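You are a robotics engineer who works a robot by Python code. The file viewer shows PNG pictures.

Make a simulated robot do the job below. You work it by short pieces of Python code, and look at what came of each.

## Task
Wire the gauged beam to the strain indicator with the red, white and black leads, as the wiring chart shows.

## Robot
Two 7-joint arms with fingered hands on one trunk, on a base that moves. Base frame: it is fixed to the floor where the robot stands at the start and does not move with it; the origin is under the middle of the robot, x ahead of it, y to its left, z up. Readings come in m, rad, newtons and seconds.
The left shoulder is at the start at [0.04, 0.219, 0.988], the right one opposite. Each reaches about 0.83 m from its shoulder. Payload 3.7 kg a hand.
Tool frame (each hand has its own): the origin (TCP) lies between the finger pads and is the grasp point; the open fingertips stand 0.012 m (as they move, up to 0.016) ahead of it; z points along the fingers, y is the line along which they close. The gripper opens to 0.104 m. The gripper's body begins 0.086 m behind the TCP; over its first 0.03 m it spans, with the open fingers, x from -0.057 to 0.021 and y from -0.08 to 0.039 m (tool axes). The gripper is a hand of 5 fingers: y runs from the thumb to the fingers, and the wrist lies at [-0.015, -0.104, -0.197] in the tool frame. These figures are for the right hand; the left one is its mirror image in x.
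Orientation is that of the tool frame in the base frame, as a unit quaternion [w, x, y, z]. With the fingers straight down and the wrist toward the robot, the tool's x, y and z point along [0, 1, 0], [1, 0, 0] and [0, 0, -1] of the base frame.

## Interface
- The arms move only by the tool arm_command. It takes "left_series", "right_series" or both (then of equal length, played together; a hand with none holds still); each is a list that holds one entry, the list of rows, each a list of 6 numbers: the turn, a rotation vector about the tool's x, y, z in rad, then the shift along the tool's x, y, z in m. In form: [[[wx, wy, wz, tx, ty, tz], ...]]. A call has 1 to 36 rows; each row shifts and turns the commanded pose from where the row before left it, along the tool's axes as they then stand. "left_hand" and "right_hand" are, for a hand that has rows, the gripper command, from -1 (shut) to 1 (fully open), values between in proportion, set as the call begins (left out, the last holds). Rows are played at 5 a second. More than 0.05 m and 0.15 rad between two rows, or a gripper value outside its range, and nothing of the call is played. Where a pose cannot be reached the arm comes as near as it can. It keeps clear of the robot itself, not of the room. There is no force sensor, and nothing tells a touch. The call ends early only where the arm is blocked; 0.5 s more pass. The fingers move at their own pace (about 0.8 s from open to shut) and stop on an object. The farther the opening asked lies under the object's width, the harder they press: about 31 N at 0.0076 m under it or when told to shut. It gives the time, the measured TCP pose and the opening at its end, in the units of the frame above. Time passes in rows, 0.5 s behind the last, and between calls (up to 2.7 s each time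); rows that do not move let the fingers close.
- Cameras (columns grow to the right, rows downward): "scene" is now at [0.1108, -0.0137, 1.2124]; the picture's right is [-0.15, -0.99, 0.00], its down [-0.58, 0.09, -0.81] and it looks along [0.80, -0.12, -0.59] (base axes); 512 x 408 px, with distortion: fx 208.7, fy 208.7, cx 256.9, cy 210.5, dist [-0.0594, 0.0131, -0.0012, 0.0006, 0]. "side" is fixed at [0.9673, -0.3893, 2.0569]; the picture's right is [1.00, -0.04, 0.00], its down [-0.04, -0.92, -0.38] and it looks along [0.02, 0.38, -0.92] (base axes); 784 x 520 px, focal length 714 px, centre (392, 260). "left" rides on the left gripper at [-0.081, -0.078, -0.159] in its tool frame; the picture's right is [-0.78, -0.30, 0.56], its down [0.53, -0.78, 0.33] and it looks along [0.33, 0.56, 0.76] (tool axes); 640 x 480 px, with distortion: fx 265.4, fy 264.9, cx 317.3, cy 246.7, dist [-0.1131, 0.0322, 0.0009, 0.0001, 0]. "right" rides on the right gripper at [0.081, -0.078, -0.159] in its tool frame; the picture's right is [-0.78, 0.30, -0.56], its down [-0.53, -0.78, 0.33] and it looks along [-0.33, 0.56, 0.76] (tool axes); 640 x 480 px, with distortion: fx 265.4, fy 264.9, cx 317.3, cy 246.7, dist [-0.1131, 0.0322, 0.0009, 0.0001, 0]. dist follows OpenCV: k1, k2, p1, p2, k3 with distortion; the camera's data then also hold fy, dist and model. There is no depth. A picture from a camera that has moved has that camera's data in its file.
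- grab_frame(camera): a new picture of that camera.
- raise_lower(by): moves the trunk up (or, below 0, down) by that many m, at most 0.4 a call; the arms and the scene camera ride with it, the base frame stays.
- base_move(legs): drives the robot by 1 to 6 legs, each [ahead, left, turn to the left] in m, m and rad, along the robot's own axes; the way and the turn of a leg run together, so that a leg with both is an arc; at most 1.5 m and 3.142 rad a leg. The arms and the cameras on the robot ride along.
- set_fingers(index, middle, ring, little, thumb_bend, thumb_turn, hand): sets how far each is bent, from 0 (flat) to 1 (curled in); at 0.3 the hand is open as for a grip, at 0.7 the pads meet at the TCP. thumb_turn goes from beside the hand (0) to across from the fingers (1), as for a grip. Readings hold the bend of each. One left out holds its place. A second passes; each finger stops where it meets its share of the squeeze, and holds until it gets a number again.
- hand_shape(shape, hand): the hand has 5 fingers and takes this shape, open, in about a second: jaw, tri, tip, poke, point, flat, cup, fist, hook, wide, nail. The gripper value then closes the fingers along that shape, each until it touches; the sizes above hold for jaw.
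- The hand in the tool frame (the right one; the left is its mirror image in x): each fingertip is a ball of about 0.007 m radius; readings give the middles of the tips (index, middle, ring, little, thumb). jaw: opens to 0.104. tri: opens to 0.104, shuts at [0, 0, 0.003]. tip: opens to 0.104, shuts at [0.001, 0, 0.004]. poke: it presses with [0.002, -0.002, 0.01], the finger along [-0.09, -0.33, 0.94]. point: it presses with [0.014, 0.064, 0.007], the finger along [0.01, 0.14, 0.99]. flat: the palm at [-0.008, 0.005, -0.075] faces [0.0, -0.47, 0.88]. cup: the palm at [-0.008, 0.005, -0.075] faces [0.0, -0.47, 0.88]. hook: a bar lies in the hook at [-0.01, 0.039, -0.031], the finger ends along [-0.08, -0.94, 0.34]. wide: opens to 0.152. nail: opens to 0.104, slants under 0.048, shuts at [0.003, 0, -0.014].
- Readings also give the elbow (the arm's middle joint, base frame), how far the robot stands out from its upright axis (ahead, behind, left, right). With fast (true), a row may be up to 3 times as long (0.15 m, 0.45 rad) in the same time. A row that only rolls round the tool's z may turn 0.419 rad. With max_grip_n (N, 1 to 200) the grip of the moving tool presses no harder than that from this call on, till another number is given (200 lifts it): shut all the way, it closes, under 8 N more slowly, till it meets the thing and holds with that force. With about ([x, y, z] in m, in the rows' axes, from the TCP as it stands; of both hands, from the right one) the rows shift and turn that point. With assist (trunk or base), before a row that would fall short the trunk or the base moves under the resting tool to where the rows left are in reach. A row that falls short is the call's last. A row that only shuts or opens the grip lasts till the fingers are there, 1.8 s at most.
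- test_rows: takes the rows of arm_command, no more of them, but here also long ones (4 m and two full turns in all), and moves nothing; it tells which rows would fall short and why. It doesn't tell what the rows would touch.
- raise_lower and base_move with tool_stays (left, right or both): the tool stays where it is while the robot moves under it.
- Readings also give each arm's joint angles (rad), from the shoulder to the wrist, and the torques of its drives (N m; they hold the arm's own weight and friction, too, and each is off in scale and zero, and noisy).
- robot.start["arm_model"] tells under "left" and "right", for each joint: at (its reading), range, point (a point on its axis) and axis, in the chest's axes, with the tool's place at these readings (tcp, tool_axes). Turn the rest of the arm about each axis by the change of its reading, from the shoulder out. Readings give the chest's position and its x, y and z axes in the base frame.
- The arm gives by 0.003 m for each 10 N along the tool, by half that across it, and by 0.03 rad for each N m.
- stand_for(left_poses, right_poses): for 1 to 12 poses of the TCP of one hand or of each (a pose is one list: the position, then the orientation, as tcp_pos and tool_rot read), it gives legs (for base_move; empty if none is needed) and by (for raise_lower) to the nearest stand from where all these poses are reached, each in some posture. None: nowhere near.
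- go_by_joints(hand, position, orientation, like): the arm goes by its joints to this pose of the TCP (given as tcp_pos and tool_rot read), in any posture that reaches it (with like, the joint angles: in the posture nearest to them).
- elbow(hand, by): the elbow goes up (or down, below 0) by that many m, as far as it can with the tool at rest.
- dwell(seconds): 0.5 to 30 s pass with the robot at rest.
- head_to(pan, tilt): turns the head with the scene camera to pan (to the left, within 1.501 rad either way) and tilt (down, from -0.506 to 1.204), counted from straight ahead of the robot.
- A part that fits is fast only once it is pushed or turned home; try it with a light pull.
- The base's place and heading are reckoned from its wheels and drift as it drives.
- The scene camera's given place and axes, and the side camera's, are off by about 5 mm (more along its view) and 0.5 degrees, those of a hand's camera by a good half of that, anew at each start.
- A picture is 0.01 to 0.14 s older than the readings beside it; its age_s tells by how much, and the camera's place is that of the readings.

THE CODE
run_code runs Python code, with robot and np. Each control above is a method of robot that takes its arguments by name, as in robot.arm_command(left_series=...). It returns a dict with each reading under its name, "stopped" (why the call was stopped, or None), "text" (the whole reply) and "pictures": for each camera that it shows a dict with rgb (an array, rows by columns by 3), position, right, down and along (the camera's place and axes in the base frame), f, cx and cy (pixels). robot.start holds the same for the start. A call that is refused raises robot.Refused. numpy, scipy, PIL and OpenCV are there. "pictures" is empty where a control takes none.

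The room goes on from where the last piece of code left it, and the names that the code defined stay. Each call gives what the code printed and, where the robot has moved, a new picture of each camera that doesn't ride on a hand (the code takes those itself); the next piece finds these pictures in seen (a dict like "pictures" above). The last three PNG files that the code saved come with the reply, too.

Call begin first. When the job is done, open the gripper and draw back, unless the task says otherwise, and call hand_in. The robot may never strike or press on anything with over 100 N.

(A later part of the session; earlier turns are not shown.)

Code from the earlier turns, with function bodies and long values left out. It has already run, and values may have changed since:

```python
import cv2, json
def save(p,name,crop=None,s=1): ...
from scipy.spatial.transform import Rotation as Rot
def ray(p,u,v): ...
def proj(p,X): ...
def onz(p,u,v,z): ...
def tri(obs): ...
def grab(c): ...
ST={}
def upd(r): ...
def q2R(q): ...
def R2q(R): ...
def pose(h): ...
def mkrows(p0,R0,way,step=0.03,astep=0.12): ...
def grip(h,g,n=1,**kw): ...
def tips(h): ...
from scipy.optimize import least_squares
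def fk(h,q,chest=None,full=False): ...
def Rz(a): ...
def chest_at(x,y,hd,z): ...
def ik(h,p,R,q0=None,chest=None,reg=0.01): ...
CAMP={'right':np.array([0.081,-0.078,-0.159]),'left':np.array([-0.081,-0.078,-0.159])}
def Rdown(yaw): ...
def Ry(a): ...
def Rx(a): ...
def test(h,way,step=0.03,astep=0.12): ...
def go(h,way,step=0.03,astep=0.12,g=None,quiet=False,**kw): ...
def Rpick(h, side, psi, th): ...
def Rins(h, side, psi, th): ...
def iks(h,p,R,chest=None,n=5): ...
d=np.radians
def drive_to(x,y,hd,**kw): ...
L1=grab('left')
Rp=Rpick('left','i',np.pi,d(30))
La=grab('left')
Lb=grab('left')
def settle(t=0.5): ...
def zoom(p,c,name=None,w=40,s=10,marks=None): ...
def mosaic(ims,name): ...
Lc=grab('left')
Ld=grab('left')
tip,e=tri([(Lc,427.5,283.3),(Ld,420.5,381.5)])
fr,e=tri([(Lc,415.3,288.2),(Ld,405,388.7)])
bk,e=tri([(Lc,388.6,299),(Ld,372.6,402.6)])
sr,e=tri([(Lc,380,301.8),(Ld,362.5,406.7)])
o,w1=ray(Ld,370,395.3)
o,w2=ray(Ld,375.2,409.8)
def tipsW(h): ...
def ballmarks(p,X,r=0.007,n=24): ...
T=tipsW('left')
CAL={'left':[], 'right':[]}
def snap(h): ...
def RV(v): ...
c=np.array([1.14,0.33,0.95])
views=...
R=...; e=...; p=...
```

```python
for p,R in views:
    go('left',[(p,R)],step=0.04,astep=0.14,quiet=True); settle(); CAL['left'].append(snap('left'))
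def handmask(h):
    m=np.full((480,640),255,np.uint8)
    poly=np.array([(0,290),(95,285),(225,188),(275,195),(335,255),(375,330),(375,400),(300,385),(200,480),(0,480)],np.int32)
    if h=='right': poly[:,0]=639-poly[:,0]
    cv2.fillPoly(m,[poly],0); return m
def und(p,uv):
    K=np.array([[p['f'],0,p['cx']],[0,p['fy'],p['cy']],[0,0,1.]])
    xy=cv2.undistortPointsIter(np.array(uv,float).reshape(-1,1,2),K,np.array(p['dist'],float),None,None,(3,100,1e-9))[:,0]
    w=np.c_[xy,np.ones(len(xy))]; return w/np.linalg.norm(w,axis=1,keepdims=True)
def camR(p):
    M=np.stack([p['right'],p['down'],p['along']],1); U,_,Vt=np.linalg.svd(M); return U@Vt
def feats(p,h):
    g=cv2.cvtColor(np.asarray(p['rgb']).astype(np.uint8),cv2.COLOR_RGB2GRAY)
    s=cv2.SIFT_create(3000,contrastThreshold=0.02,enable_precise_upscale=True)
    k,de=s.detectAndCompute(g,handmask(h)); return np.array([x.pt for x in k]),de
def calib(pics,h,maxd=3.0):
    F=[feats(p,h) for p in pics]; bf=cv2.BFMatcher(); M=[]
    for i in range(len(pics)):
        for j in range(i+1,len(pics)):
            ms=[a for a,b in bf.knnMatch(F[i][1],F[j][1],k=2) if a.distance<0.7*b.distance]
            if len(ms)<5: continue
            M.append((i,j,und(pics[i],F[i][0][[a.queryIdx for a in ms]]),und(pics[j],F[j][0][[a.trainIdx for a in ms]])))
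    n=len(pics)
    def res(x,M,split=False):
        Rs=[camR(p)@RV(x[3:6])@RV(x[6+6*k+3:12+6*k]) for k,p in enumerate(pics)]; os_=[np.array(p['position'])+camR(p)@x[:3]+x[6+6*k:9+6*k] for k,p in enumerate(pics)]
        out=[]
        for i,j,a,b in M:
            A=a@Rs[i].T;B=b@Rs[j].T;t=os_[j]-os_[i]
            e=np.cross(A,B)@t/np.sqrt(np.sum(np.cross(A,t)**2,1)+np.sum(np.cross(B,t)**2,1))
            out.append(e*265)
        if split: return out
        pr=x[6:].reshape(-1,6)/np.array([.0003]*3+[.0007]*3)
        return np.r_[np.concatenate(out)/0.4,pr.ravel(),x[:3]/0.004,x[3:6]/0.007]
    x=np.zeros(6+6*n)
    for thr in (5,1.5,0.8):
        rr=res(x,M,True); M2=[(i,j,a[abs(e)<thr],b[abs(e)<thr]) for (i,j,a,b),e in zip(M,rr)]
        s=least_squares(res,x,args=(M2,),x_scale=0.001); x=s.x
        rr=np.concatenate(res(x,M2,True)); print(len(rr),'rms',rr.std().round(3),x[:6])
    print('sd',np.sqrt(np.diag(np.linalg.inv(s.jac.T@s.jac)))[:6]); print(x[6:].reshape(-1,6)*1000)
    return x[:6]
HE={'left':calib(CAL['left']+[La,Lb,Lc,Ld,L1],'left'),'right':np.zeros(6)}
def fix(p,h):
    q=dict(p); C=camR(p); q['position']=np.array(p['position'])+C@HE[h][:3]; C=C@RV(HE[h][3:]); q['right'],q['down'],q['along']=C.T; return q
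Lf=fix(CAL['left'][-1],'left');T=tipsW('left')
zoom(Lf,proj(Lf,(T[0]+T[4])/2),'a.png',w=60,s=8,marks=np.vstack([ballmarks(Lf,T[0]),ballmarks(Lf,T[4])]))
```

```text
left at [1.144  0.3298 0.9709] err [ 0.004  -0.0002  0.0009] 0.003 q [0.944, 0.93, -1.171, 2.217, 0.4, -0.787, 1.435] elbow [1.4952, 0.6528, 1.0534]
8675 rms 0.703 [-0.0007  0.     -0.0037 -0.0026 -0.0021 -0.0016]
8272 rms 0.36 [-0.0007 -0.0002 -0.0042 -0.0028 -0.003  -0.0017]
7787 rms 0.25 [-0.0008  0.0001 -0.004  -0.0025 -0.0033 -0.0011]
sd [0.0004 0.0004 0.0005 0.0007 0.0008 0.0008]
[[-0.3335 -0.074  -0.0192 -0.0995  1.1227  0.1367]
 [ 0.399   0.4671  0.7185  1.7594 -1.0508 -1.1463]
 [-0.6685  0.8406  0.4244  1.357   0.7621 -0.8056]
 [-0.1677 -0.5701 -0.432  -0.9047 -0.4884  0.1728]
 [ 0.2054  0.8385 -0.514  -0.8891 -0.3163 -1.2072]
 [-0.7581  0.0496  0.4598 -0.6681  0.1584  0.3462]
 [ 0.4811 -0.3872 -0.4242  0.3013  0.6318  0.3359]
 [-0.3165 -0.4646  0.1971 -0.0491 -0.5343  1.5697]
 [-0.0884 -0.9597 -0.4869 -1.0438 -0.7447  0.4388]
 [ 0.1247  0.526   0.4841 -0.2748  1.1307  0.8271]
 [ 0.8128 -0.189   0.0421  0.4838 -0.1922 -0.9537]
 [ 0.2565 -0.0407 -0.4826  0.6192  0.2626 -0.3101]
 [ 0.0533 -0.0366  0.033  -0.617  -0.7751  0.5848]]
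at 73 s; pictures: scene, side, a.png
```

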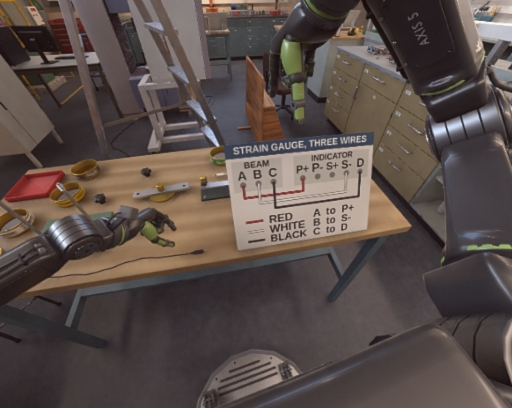

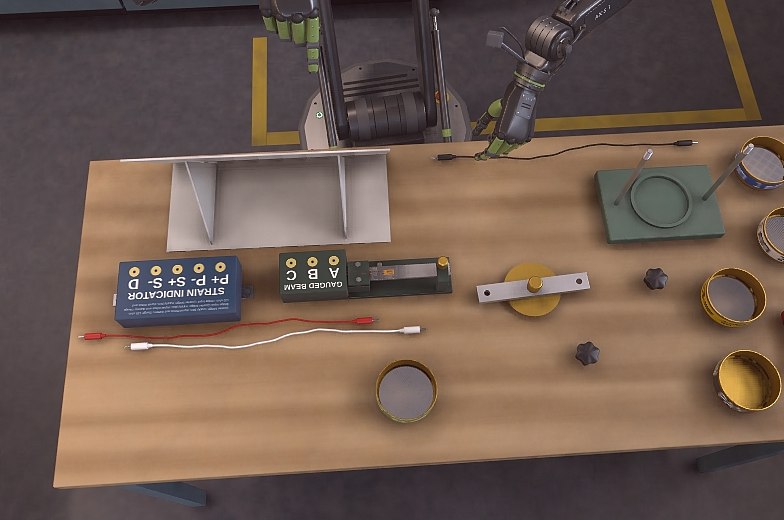

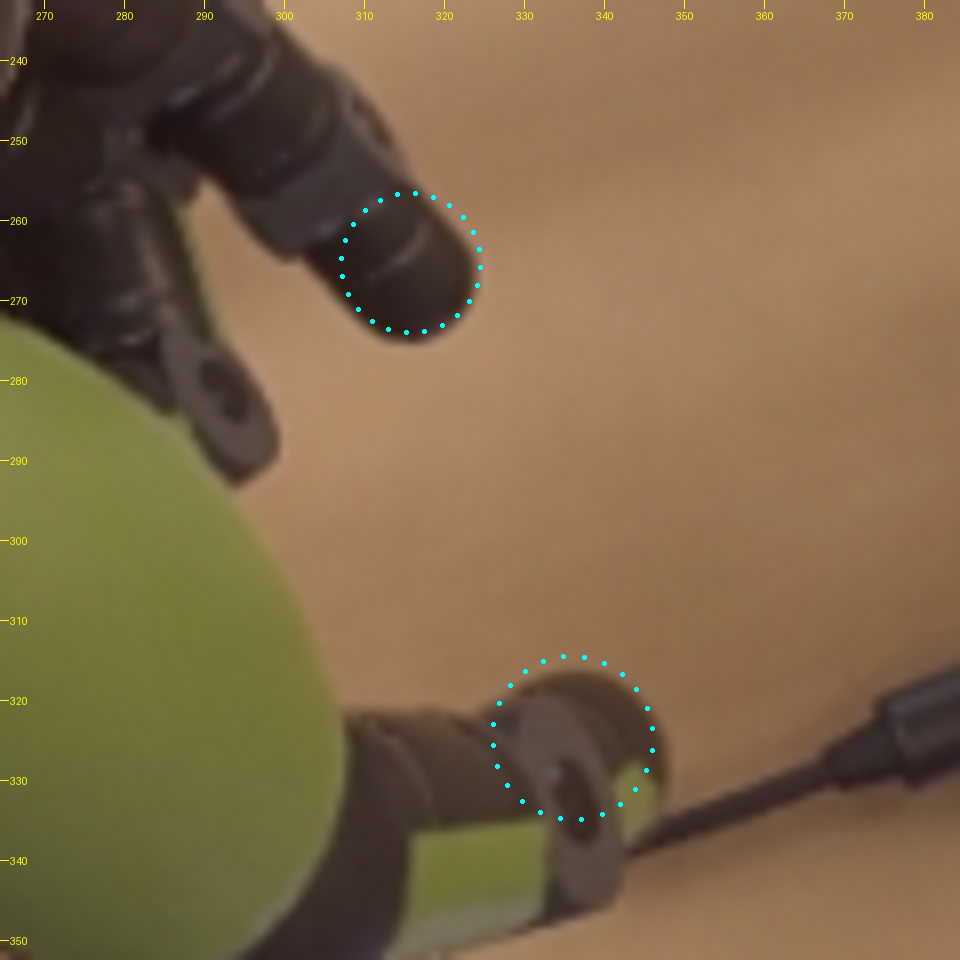

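```python
def shot(h):
    p=fix(grab(h),h); p['tcp'],p['R']=pose(h); p['tips']=tips(h); return p
Lc_,Ld_,Lb_,La_=[fix(p,'left') for p in (Lc,Ld,Lb,La)]
tip,e=tri([(Lc_,427.5,283.3),(Ld_,420.5,381.5)]);print('tip',tip,e)
fr,e=tri([(Lc_,415.3,288.2),(Ld_,405,388.7)]);print('front',fr,e)
bk,e=tri([(Lc_,388.6,299),(Ld_,372.6,402.6)]);print('back',bk,e)
print('chart base corner',tri([(Ld_,616/1.5,302/1.5),(Lb_,553/1.5,270/1.5),(La_,556/1.5,319/1.5)]))
def exact(h,p,R,tol=0.0008,n=3,step=0.02,**kw):
    for i in range(n):
        go(h,[(p,R)],step=step,quiet=True,**kw)
        pp,RR=pose(h)
        if np.linalg.norm(pp-p)<tol: break
    print(h,'exact',pp,'err',pp-p,'ang',np.round(Rot.from_matrix(RR@R.T).as_rotvec(),3),i+1)
PIN=np.array([0,0,0.0035])
a=tip-bk; psi=np.arctan2(a[1],a[0]); print(np.degrees(psi))
Rp=Rpick('left','i',psi,d(30))
G=bk+(fr-bk)*0.42
grip('left',-0.4)
exact('left',G+[0,0,0.02]-Rp@PIN,Rp)
Le=shot('left'); T=tipsW('left'); print(T)
zoom(Le,proj(Le,G),'a.png',w=60,s=8,marks=np.vstack([proj(Le,np.array([tip,fr,bk,G]))]))
save(grab('right'),'r.png',(0,150,320,400),4)
```

```text
tip [1.0866 0.3458 0.8265] [0.0004, 0.0004]
front [1.1006 0.3467 0.8276] [0.0005, 0.0005]
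back [1.1283 0.3476 0.8264] [0.0004, 0.0004]
chart base corner (array([1.0026, 0.1687, 0.8228]), [0.0002, 0.0004, 0.0004])
-177.5288573936955
left exact [1.1171 0.3466 0.8494] err [-0.0013 -0.0007 -0.0006] ang [-0.003  0.003  0.001] 3
[[1.116  0.3241 0.8463]
 [1.149  0.3519 0.8854]
 [1.1666 0.3563 0.8852]
 [1.1795 0.3571 0.8838]
 [1.1144 0.3694 0.8462]]
at 76 s; pictures: scene, side, a.png, r.png
```

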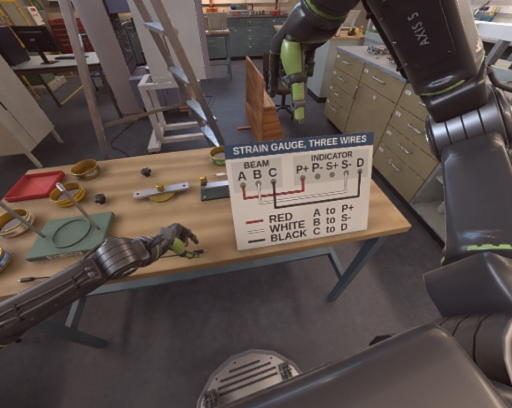

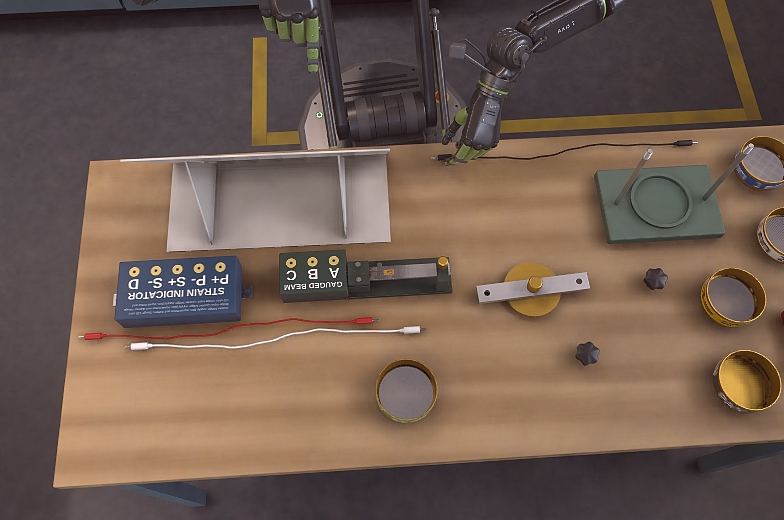

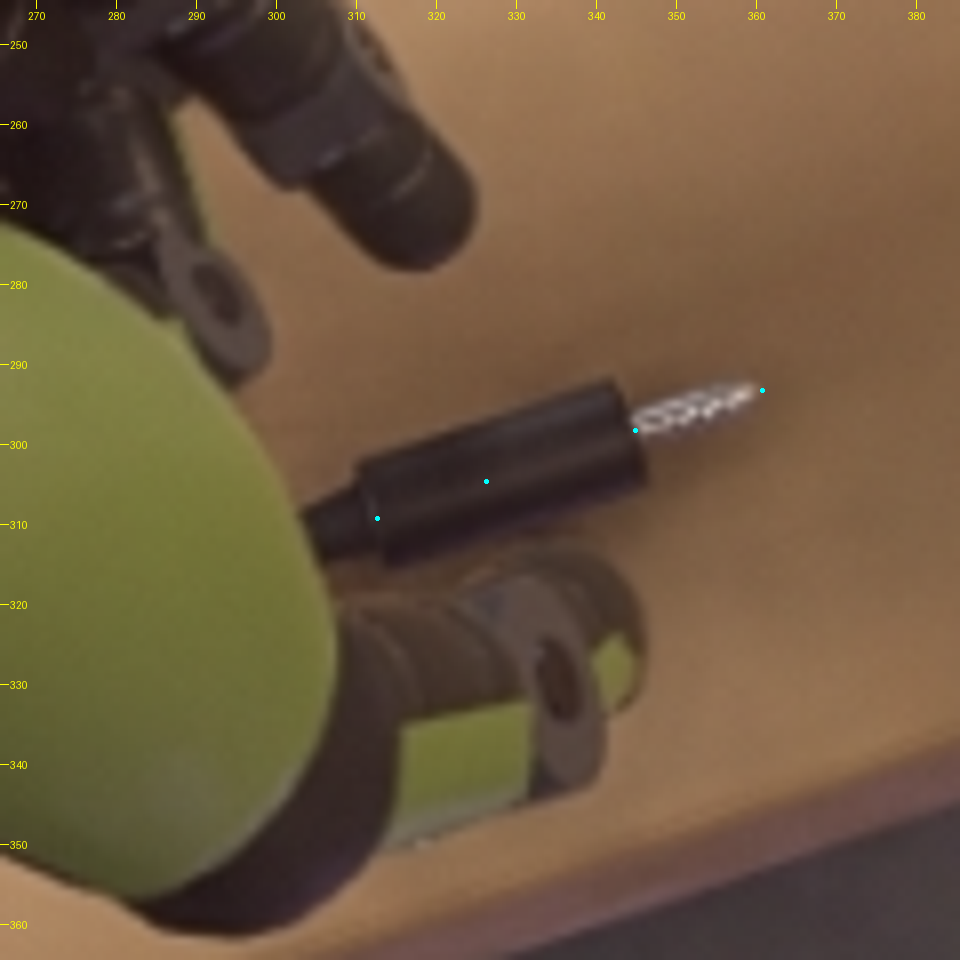

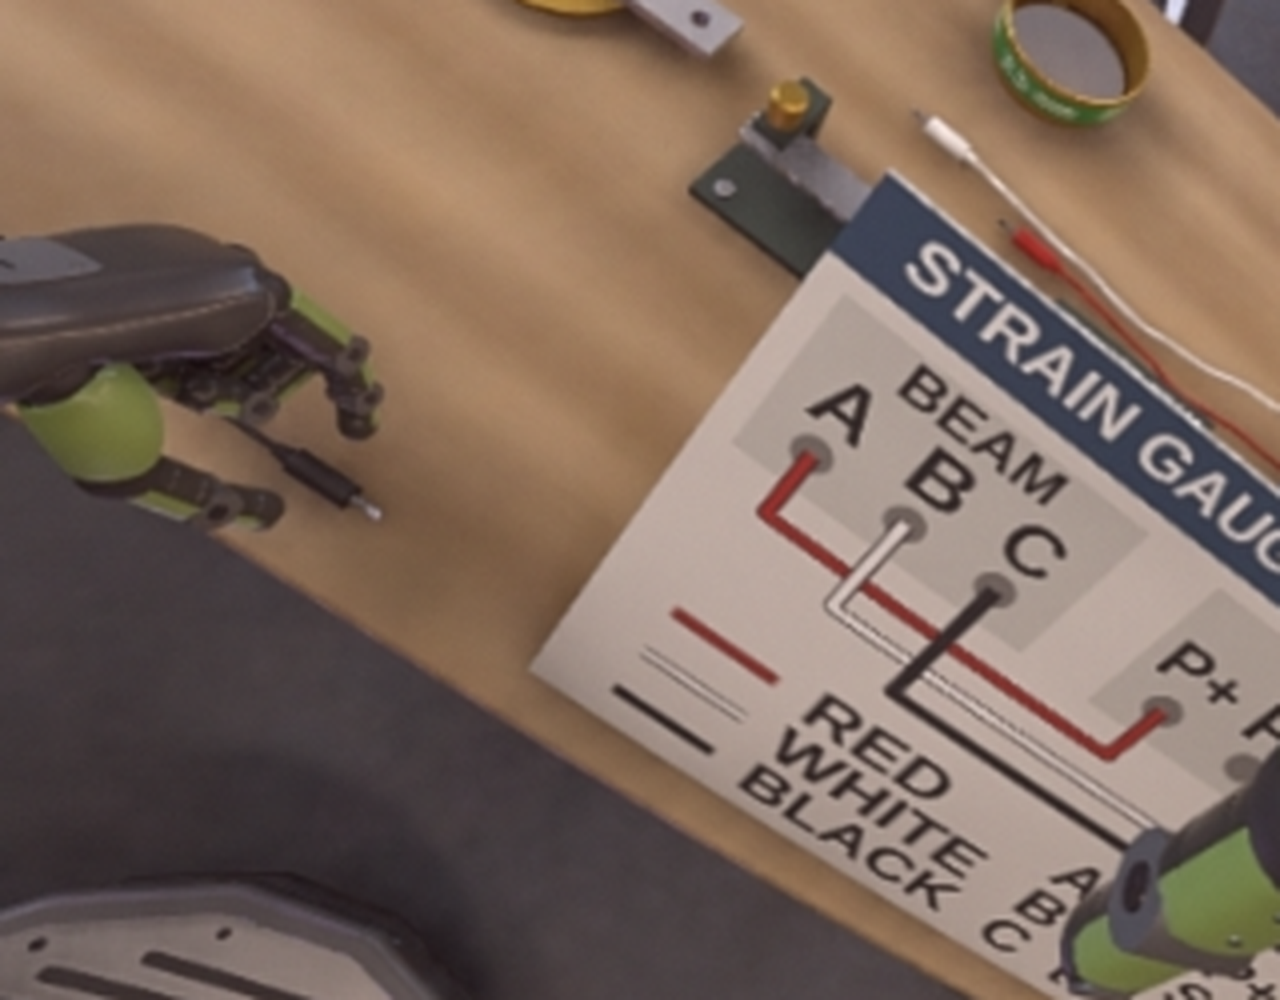

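```python
def rel(h,dw,n=1,g=None,rot=None,**kw):
    # shift the commanded pose by dw in base axes
    p,R=pose(h); dt=R.T@np.array(dw,float)/n
    rows=[[0,0,0]+[float(x) for x in dt]]*n
    a={h+'_series':[rows]}
    if g is not None: a[h+'_hand']=g
    return upd(robot.arm_command(**a,**kw))
def rep(h):
    T=tipsW(h); print(pose(h)[0],'idx',T[0],'thb',T[4],'w',ST[h+'_grip_width'],'tq',ST[h+'_joint torques'])
rel('left',[0.001,0.0005,-0.010],n=2,g=-0.5); rep('left')
for i in range(4):
    rel('left',[0,0,-0.002]); rep('left')
Le=shot('left')
zoom(Le,proj(Le,G),'a.png',w=60,s=8,marks=np.vstack([proj(Le,np.array([tip,fr,bk,G]))]))
```

```text
[1.1189 0.348  0.8381] idx [1.1175 0.3288 0.836 ] thb [1.1166 0.3673 0.8352] w 0.0271 tq [12.64, 1.75, 6.57, 2.6, -0.48, 0.39, 0.18]
[1.1191 0.3473 0.8373] idx [1.1177 0.3277 0.8339] thb [1.1161 0.368  0.8347] w 0.0256 tq [12.66, 2.06, 6.43, 2.26, -0.54, 0.5, 0.19]
[1.1184 0.3486 0.8359] idx [1.117  0.329  0.8325] thb [1.1154 0.3693 0.8333] w 0.0256 tq [12.4, 2.13, 6.69, 2.49, -0.55, 0.39, 0.12]
[1.119  0.3482 0.833 ] idx [1.1176 0.3286 0.8296] thb [1.116  0.3689 0.8304] w 0.0259 tq [12.44, 1.91, 6.31, 2.12, -0.54, 0.45, 0.15]
[1.1192 0.3482 0.8328] idx [1.1178 0.3286 0.8294] thb [1.1162 0.3689 0.8302] w 0.026 tq [11.03, 2.52, 5.71, 1.76, -0.35, 0.23, -0.02]
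at 79 s; pictures: scene, side, a.png
```

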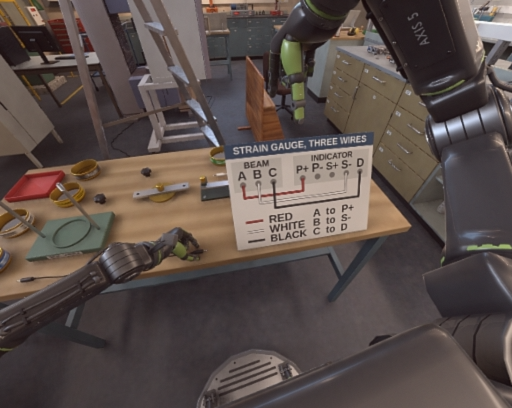

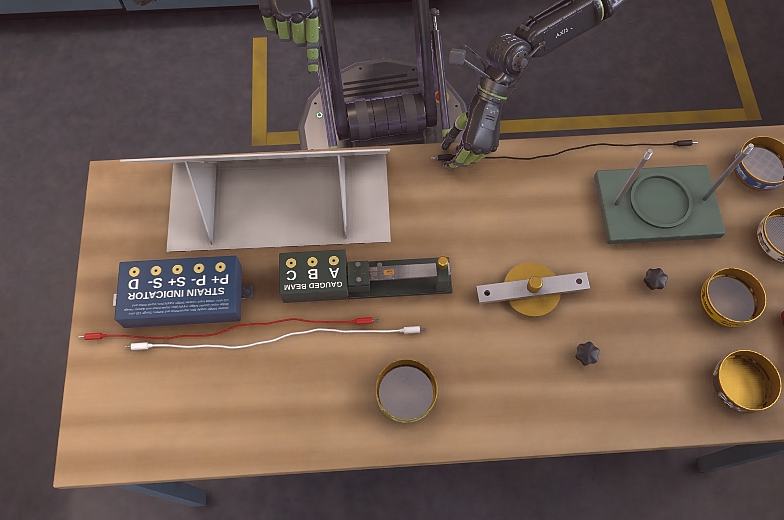

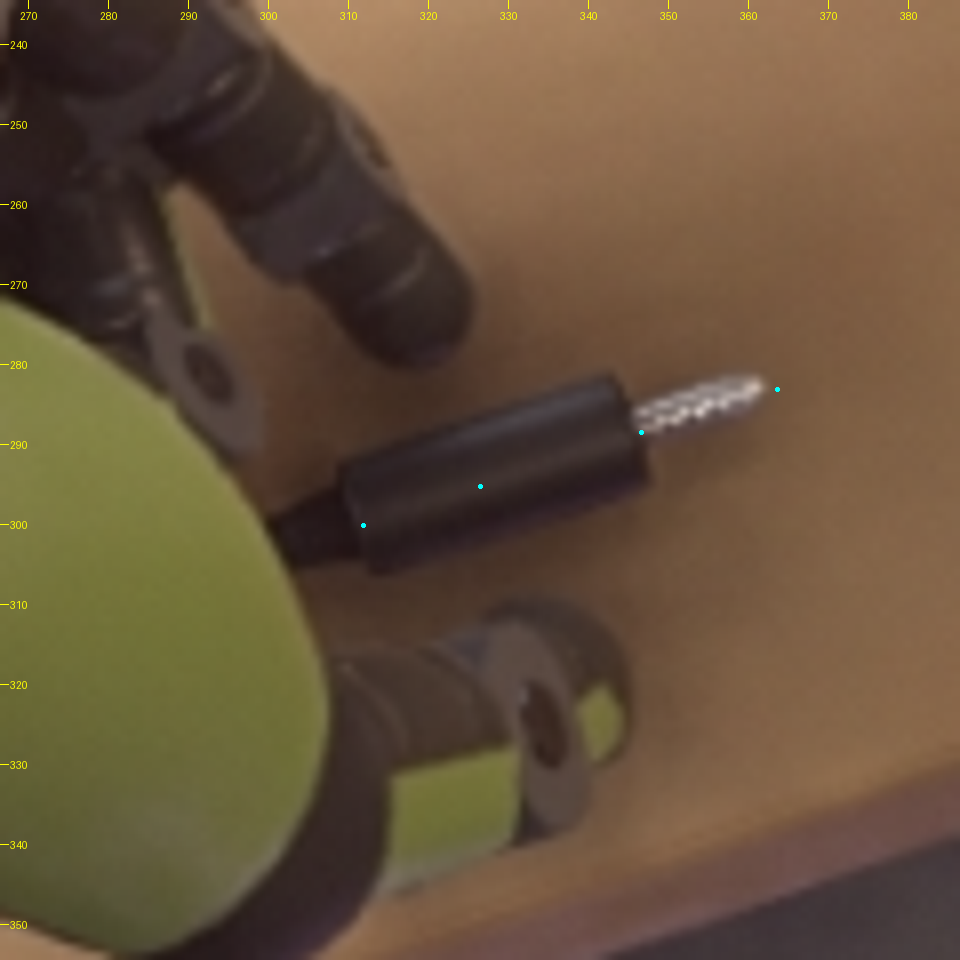

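```python
rel('left',[0,-0.0007,0.001]); rep('left')
grip('left',-1,n=1,max_grip_n=12); rep('left'); print(tips('left')[[0,4]])
L2=shot('left')
rel('left',[0,0,0.024],n=4); rep('left'); print(tips('left')[[0,4]])
L3=shot('left')
mosaic([zoom(L2,(325,297),w=50,s=7),zoom(L3,(325,297),w=50,s=7)],'a.png')
save(grab('right'),'r.png',(20,210,140,310),8)
```

```text
[1.1192 0.3465 0.8318] idx [1.1178 0.3269 0.8284] thb [1.1167 0.3676 0.8302] w 0.0263 tq [12.46, 2.28, 6.06, 1.55, -0.44, 0.17, 0.08]
[1.1195 0.3466 0.8315] idx [1.1159 0.338  0.8296] thb [1.1163 0.3564 0.8294] w 0.0066 tq [11.99, 2.45, 6.1, 1.69, -0.52, 0.23, 0.14]
[[-0.0025  0.0084  0.0036]
 [-0.0014 -0.0099  0.0032]]
[1.1192 0.3458 0.8548] idx [1.1177 0.3359 0.8518] thb [1.1163 0.3564 0.8526] w 0.006 tq [12.68, 1.79, 6.8, 2.22, -0.49, 0.5, 0.12]
[[-0.0002  0.0098  0.0036]
 [-0.001  -0.0107  0.0031]]
at 82 s; pictures: scene, side, a.png, r.png
```

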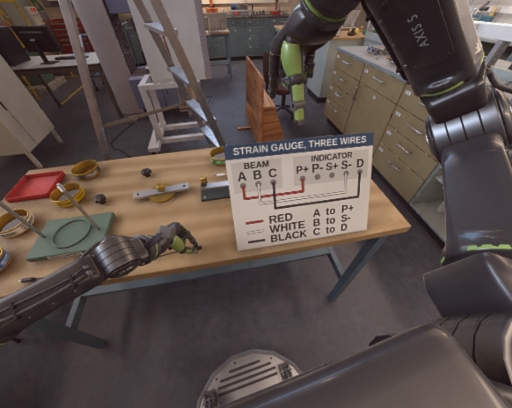

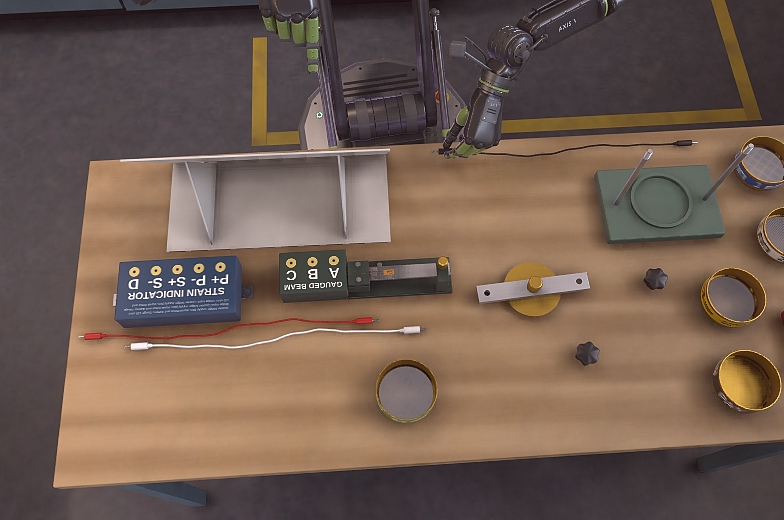

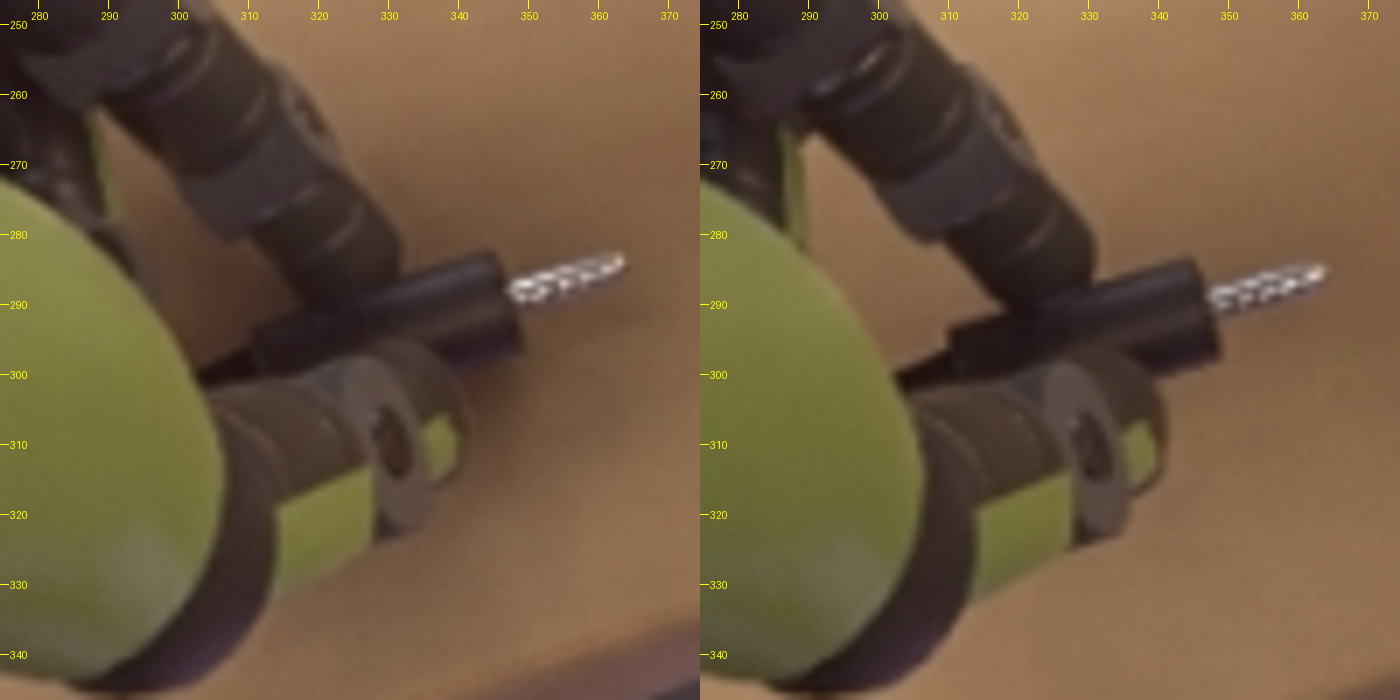

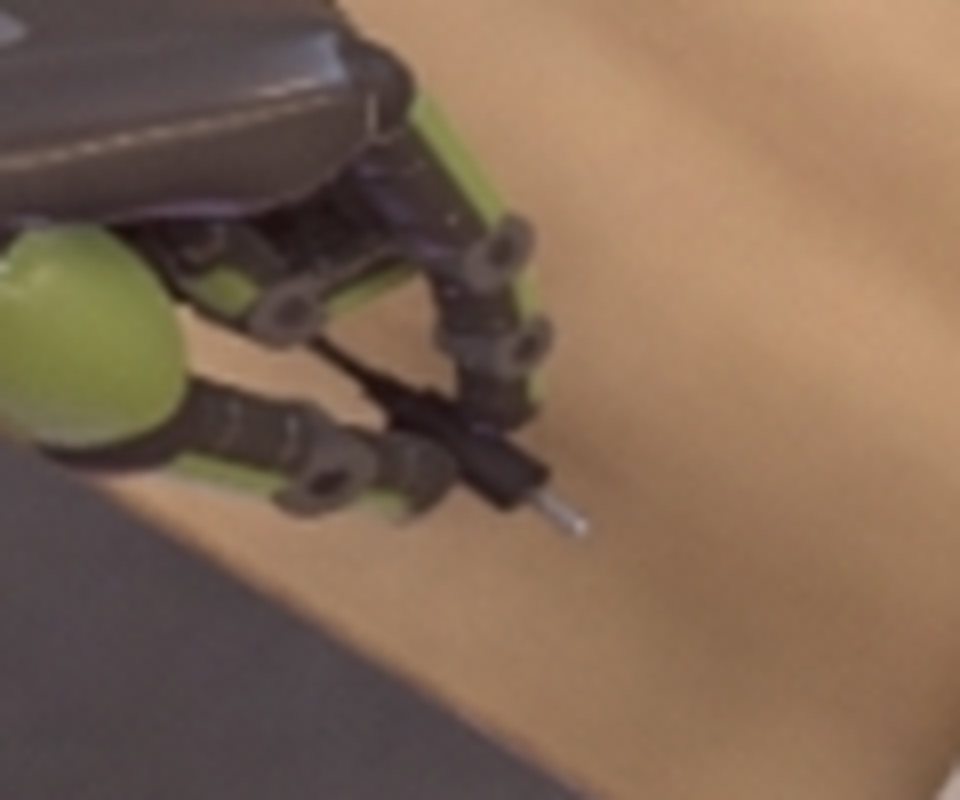

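```python
way=[([1.2,0.335,1.0],Rp),([1.3,0.33,1.2],Rp)]
test('left',way+[([1.3,0.33,1.36],Rp)])
go('left',way,step=0.02)
upd(robot.head_to(pan=0.3,tilt=0.6))
L3=shot('left'); zoom(L3,(325,297),'a.png',w=50,s=7); print(ST['left_grip_width'])
```

```text
every row is in reach
left fingertips at the last pose, as now bent (base frame): [[1.3, 0.319, 1.357], [1.338, 0.333, 1.406], [1.356, 0.335, 1.403], [1.369, 0.337, 1.402], [1.299, 0.34, 1.358]]
left at [1.3027 0.3314 1.2004] err [0.0027 0.0014 0.0004] 0.011 q [1.672, 1.028, -1.009, 1.67, 1.705, -1.398, 0.771] elbow [1.5153, 0.649, 1.1857]
0.0
at 89 s; pictures: scene, side, a.png
```

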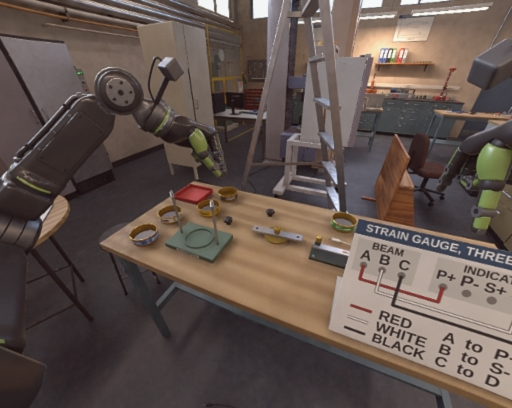

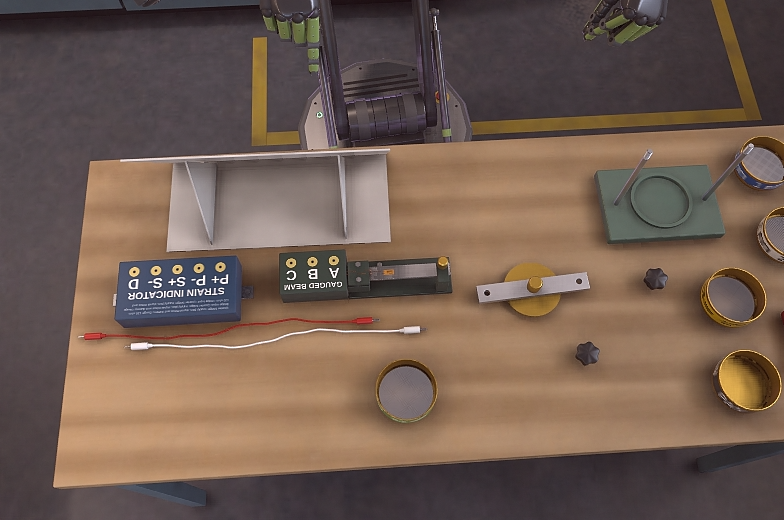

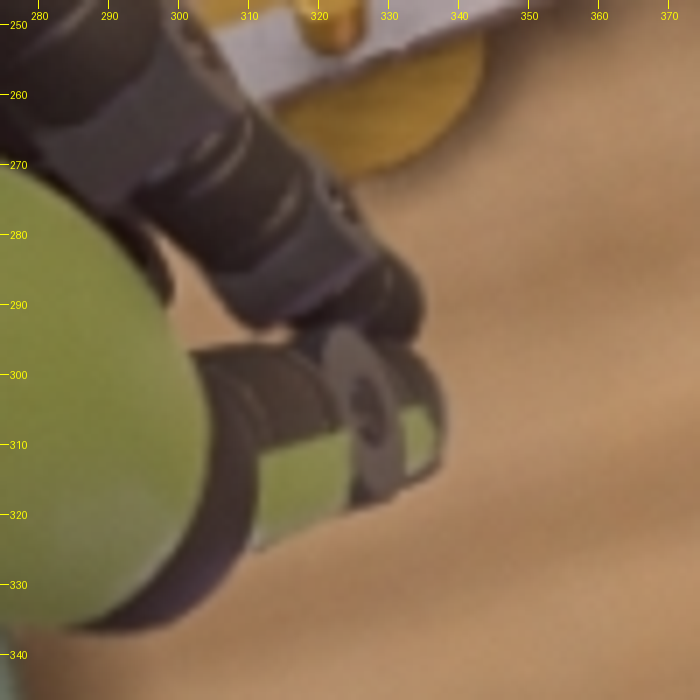

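```python
upd(robot.head_to(pan=0.4,tilt=1.15))
H2=grab('scene'); save(H2,'a.png',s=2.5)
save(grab('right'),'r.png',s=1.5); save(grab('left'),'l.png',s=1.5)
print(ST['left_fingertips'],ST['left_bend'])
```

```text
[[-0.0017, 0.0026, 0.0037], [0.0085, -0.0033, -0.0474], [0.0251, -0.0074, -0.0549], [0.0361, -0.0077, -0.0618], [0.001, -0.0083, 0.0042]] [0.69, 0.93, 0.95, 0.96, 0.7, 1.0]
at 95 s; pictures: scene, side, a.png, r.png, l.png
```

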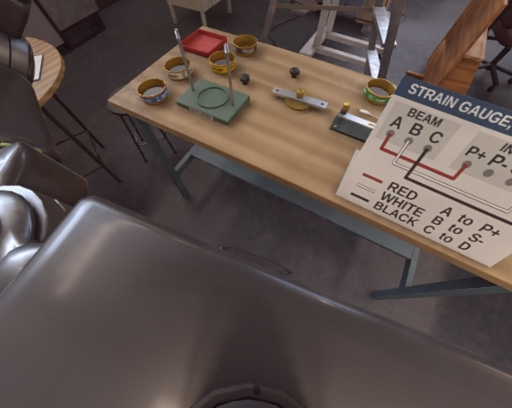

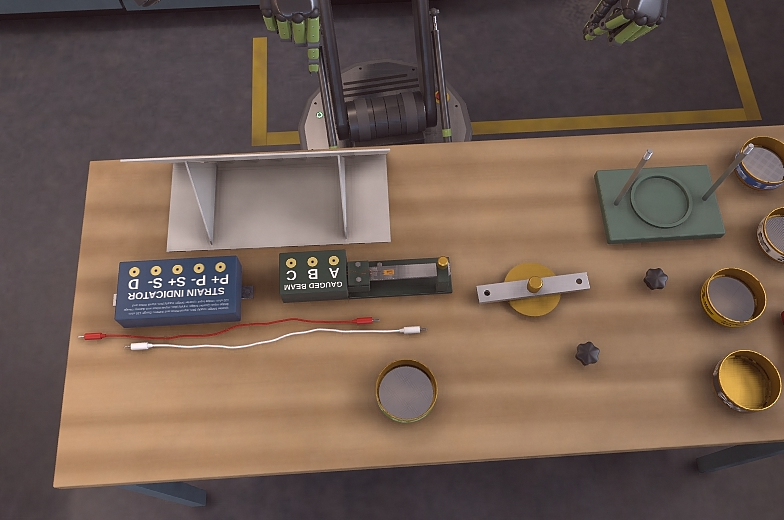

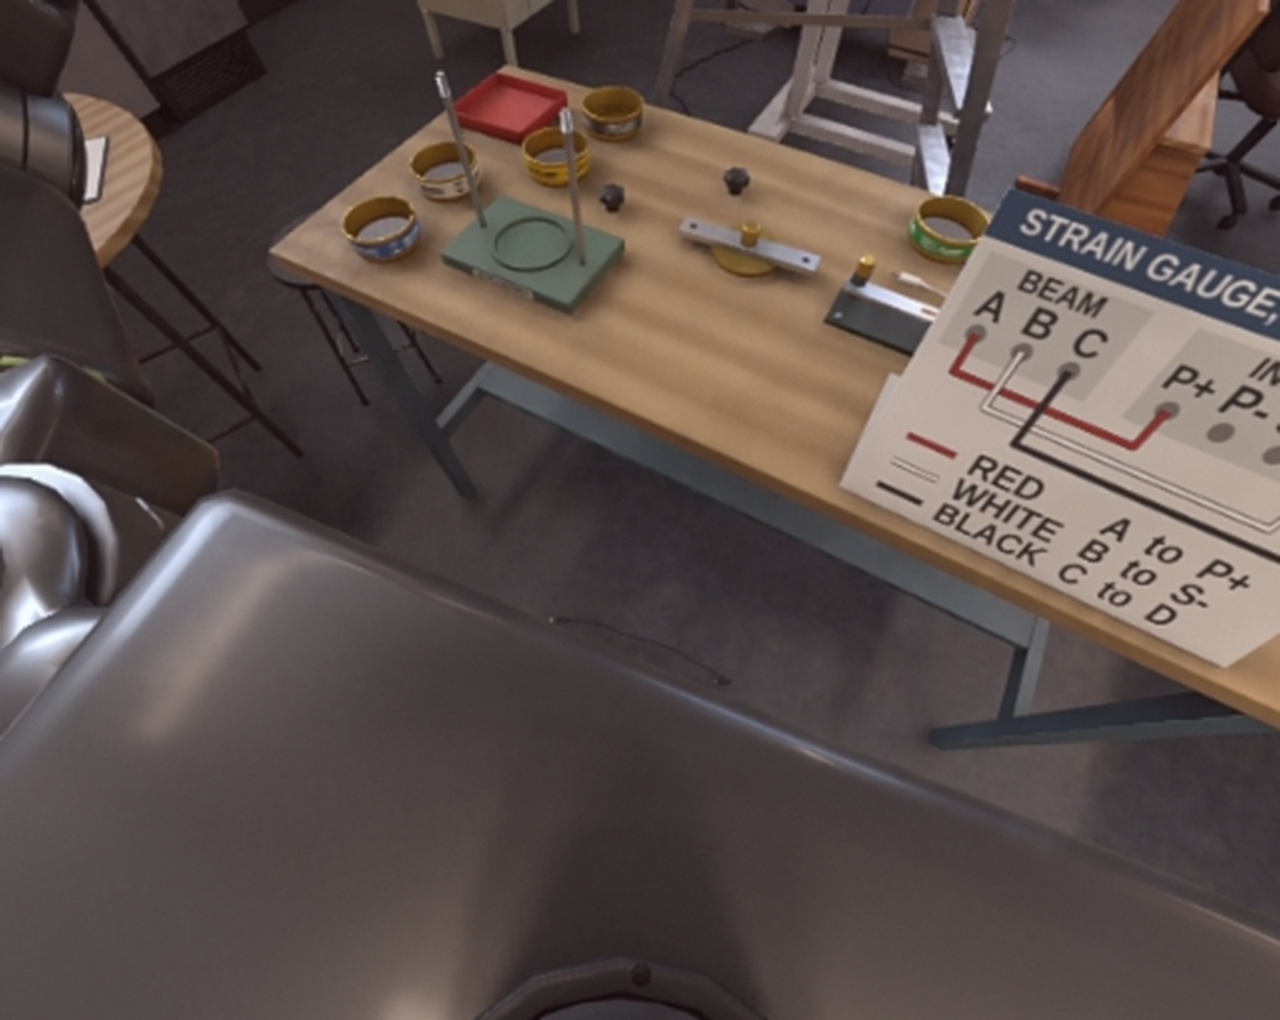

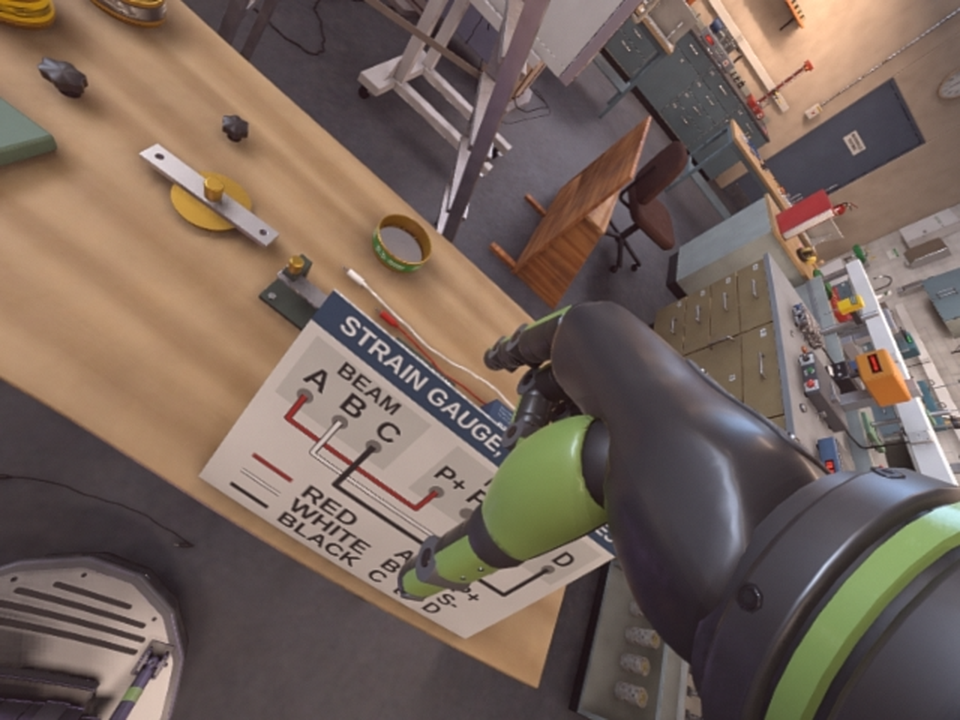

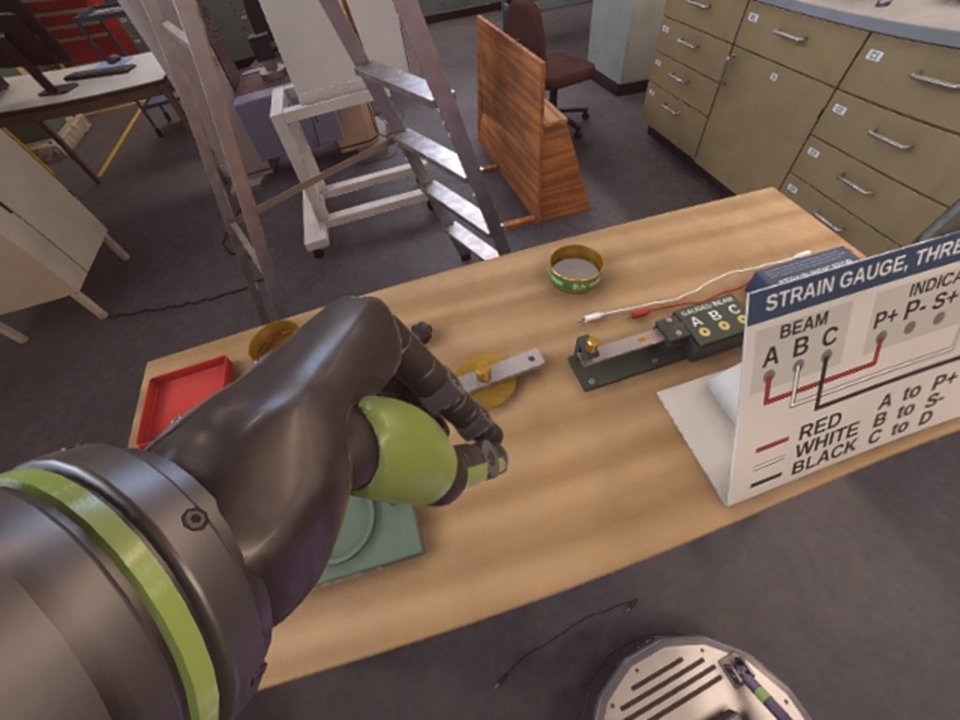

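```python
Lg=shot('left'); Rg=shot('right')
print('near',tri([(H2,718/2.5,680/2.5),(Lg,630/1.5,604/1.5),(Rg,182/1.5,545/1.5)]))
print('far',tri([(H2,558/2.5,620/2.5),(Lg,500/1.5,681/1.5)]))
for u,v in [(630,604),(600,613),(570,629),(545,645),(520,658),(500,681)]: print(onz(Lg,u/1.5,v/1.5,0.004))
print('legs',onz(H2,470/2.5,497/2.5,0),onz(H2,935/2.5,740/2.5,0))
print('stool',onz(H2,300/2.5,455/2.5,0),onz(H2,365/2.5,403/2.5,0))
# floor reach, robot frame
ch=chest_at(0,0,0,0.765)
for h,sg in (('right',-1),('left',1)):
  for (x,y) in [(0.1,0.40),(0.2,0.35),(0.3,0.28),(0.35,0.15),(0.0,0.42)]:
    s=''
    for yaw in range(-180,180,45):
        o=iks(h,[x,sg*y,-0.006],Rdown(d(yaw)),ch,2)
        s+=' %d:%s'%(yaw,max([k[0] for k in o]) if o else '-')
    print(h,x,sg*y,s)
```

```text
near (array([ 0.9702,  0.4636, -0.0313]), [0.0041, 0.0082, 0.0047])
far (array([ 1.4173,  0.5452, -0.0655]), [0.0035, 0.0035])
[0.9755 0.455  0.004 ]
[1.0711 0.4512 0.004 ]
[1.1722 0.4657 0.004 ]
[1.2569 0.4847 0.004 ]
[1.3373 0.4967 0.004 ]
[1.4097 0.5365 0.004 ]
legs [1.8299 0.3919 0.    ] [0.4464 0.3296 0.    ]
stool [2.3799 0.5542 0.    ] [2.3405 0.3039 0.    ]
right 0.1 -0.4  -180:- -135:0.55 -90:0.17 -45:0.31 0:0.3 45:- 90:- 135:-
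right 0.2 -0.35  -180:- -135:- -90:0.31 -45:0.48 0:0.02 45:- 90:- 135:-
right 0.3 -0.28  -180:- -135:- -90:- -45:0.47 0:0.48 45:- 90:- 135:-
right 0.35 -0.15  -180:- -135:- -90:- -45:- 0:- 45:- 90:- 135:-
right 0.0 -0.42  -180:0.33 -135:0.33 -90:0.35 -45:0.41 0:- 45:- 90:- 135:-
left 0.1 0.4  -180:- -135:- -90:- -45:- 0:- 45:0.22 90:0.45 135:0.42
left 0.2 0.35  -180:- -135:- -90:- -45:- 0:0.55 45:0.22 90:0.21 135:-
left 0.3 0.28  -180:- -135:- -90:- -45:- 0:0.48 45:0.46 90:- 135:-
left 0.35 0.15  -180:- -135:- -90:- -45:- 0:0.11 45:- 90:- 135:-
left 0.0 0.42  -180:0.32 -135:- -90:- -45:- 0:- 45:0.42 90:0.02 135:0.02
at 97 s; pictures: none, as the robot has not moved
```

```python
def W(pr,Rr=None):
    x,y,hd=ST['robot x, y, heading']; p=np.array([x,y,0])+Rz(hd)@np.array(pr,float)
    return p if Rr is None else (p,Rz(hd)@Rr)
def toRob(p):
    x,y,hd=ST['robot x, y, heading']; return Rz(-hd)@(np.array(p)-np.array([x,y,0]))
Rfw=Ry(-d(50))@Rdown(0)
print(Rfw)
grip('left',0.0)
wl=[W([0.5,0.2,1.18],Rfw)]; wr=[W([0.5,-0.2,1.2],Rfw)]
test('left',wl);test('right',wr)
go('left',wl); go('right',wr)
for h in ('left','right'):
    upd(robot.elbow(hand=h,by=-0.15)); print(h,toRob(ST[h+'_elbow']),ST[h+'_joint angles'])
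print(ST['stands out'])
```

```text
[[ 0.      0.6428  0.766 ]
 [ 1.      0.      0.    ]
 [ 0.      0.766  -0.6428]]
every row is in reach
left fingertips at the last pose, as now bent (base frame): [[1.282, 0.307, 1.202], [1.281, 0.371, 1.207], [1.296, 0.382, 1.21], [1.306, 0.389, 1.213], [1.275, 0.351, 1.151]]
every row is in reach
right fingertips at the last pose, as now bent (base frame): [[0.889, 0.234, 1.243], [0.869, 0.31, 1.226], [0.852, 0.315, 1.229], [0.839, 0.319, 1.233], [0.878, 0.309, 1.153]]
left at [1.2788 0.3322 1.178 ] err [-0.0005  0.0006 -0.002 ] 0.005 q [1.538, 1.08, -1.216, 2.443, 0.332, -1.408, 1.342] elbow [1.5257, 0.662, 1.1589]
right at [0.8853 0.2715 1.1996] err [ 0.0017 -0.0016 -0.0004] 0.002 q [1.496, 1.052, -1.126, 2.424, -2.78, 1.421, -1.855] elbow [0.558, 0.5139, 1.1604]
left [0.2457 0.4068 1.0075] [0.845, 0.658, -0.405, 2.449, 0.19, -1.564, 0.737]
right [ 0.2495 -0.4355  1.0562] [1.009, 0.775, -0.534, 2.424, -2.861, 1.557, -2.267]
[0.549, 0.341, 0.481, 0.509]
at 106 s; pictures: scene, side
```

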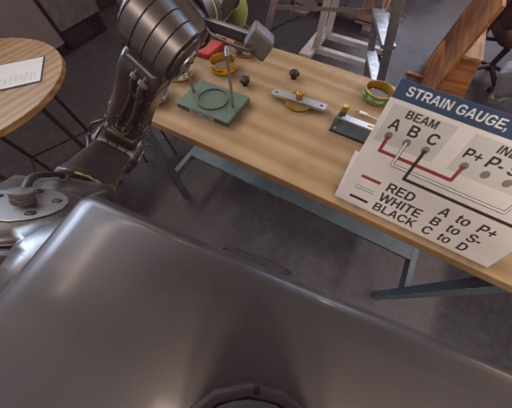

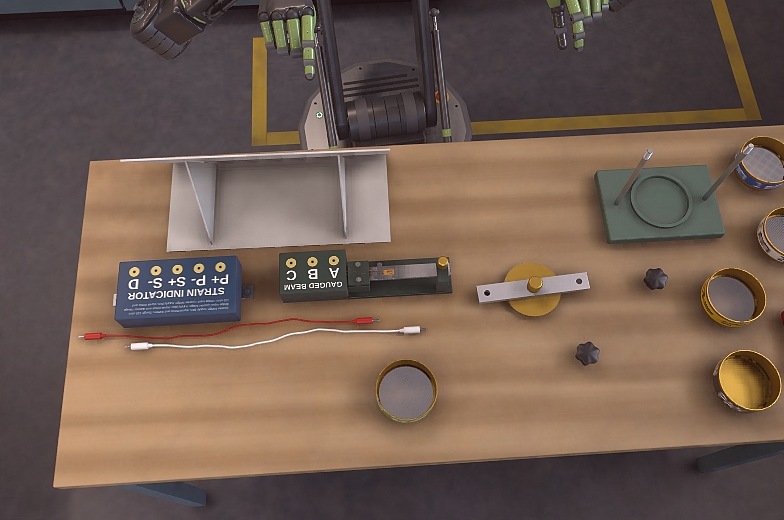

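```python
drive_to(0.85,0.89,0.0)
upd(robot.head_to(pan=0.0,tilt=0.95))
H3=grab('scene'); save(H3,'a.png',s=2.5)
Lg=shot('left'); Rg=shot('right'); save(Lg,'l.png',s=1.5); save(Rg,'r.png',s=1.5)
```

```text
base [0.8514, 0.8912, 0.002]
at 112 s; pictures: scene, side, a.png, l.png, r.png
```

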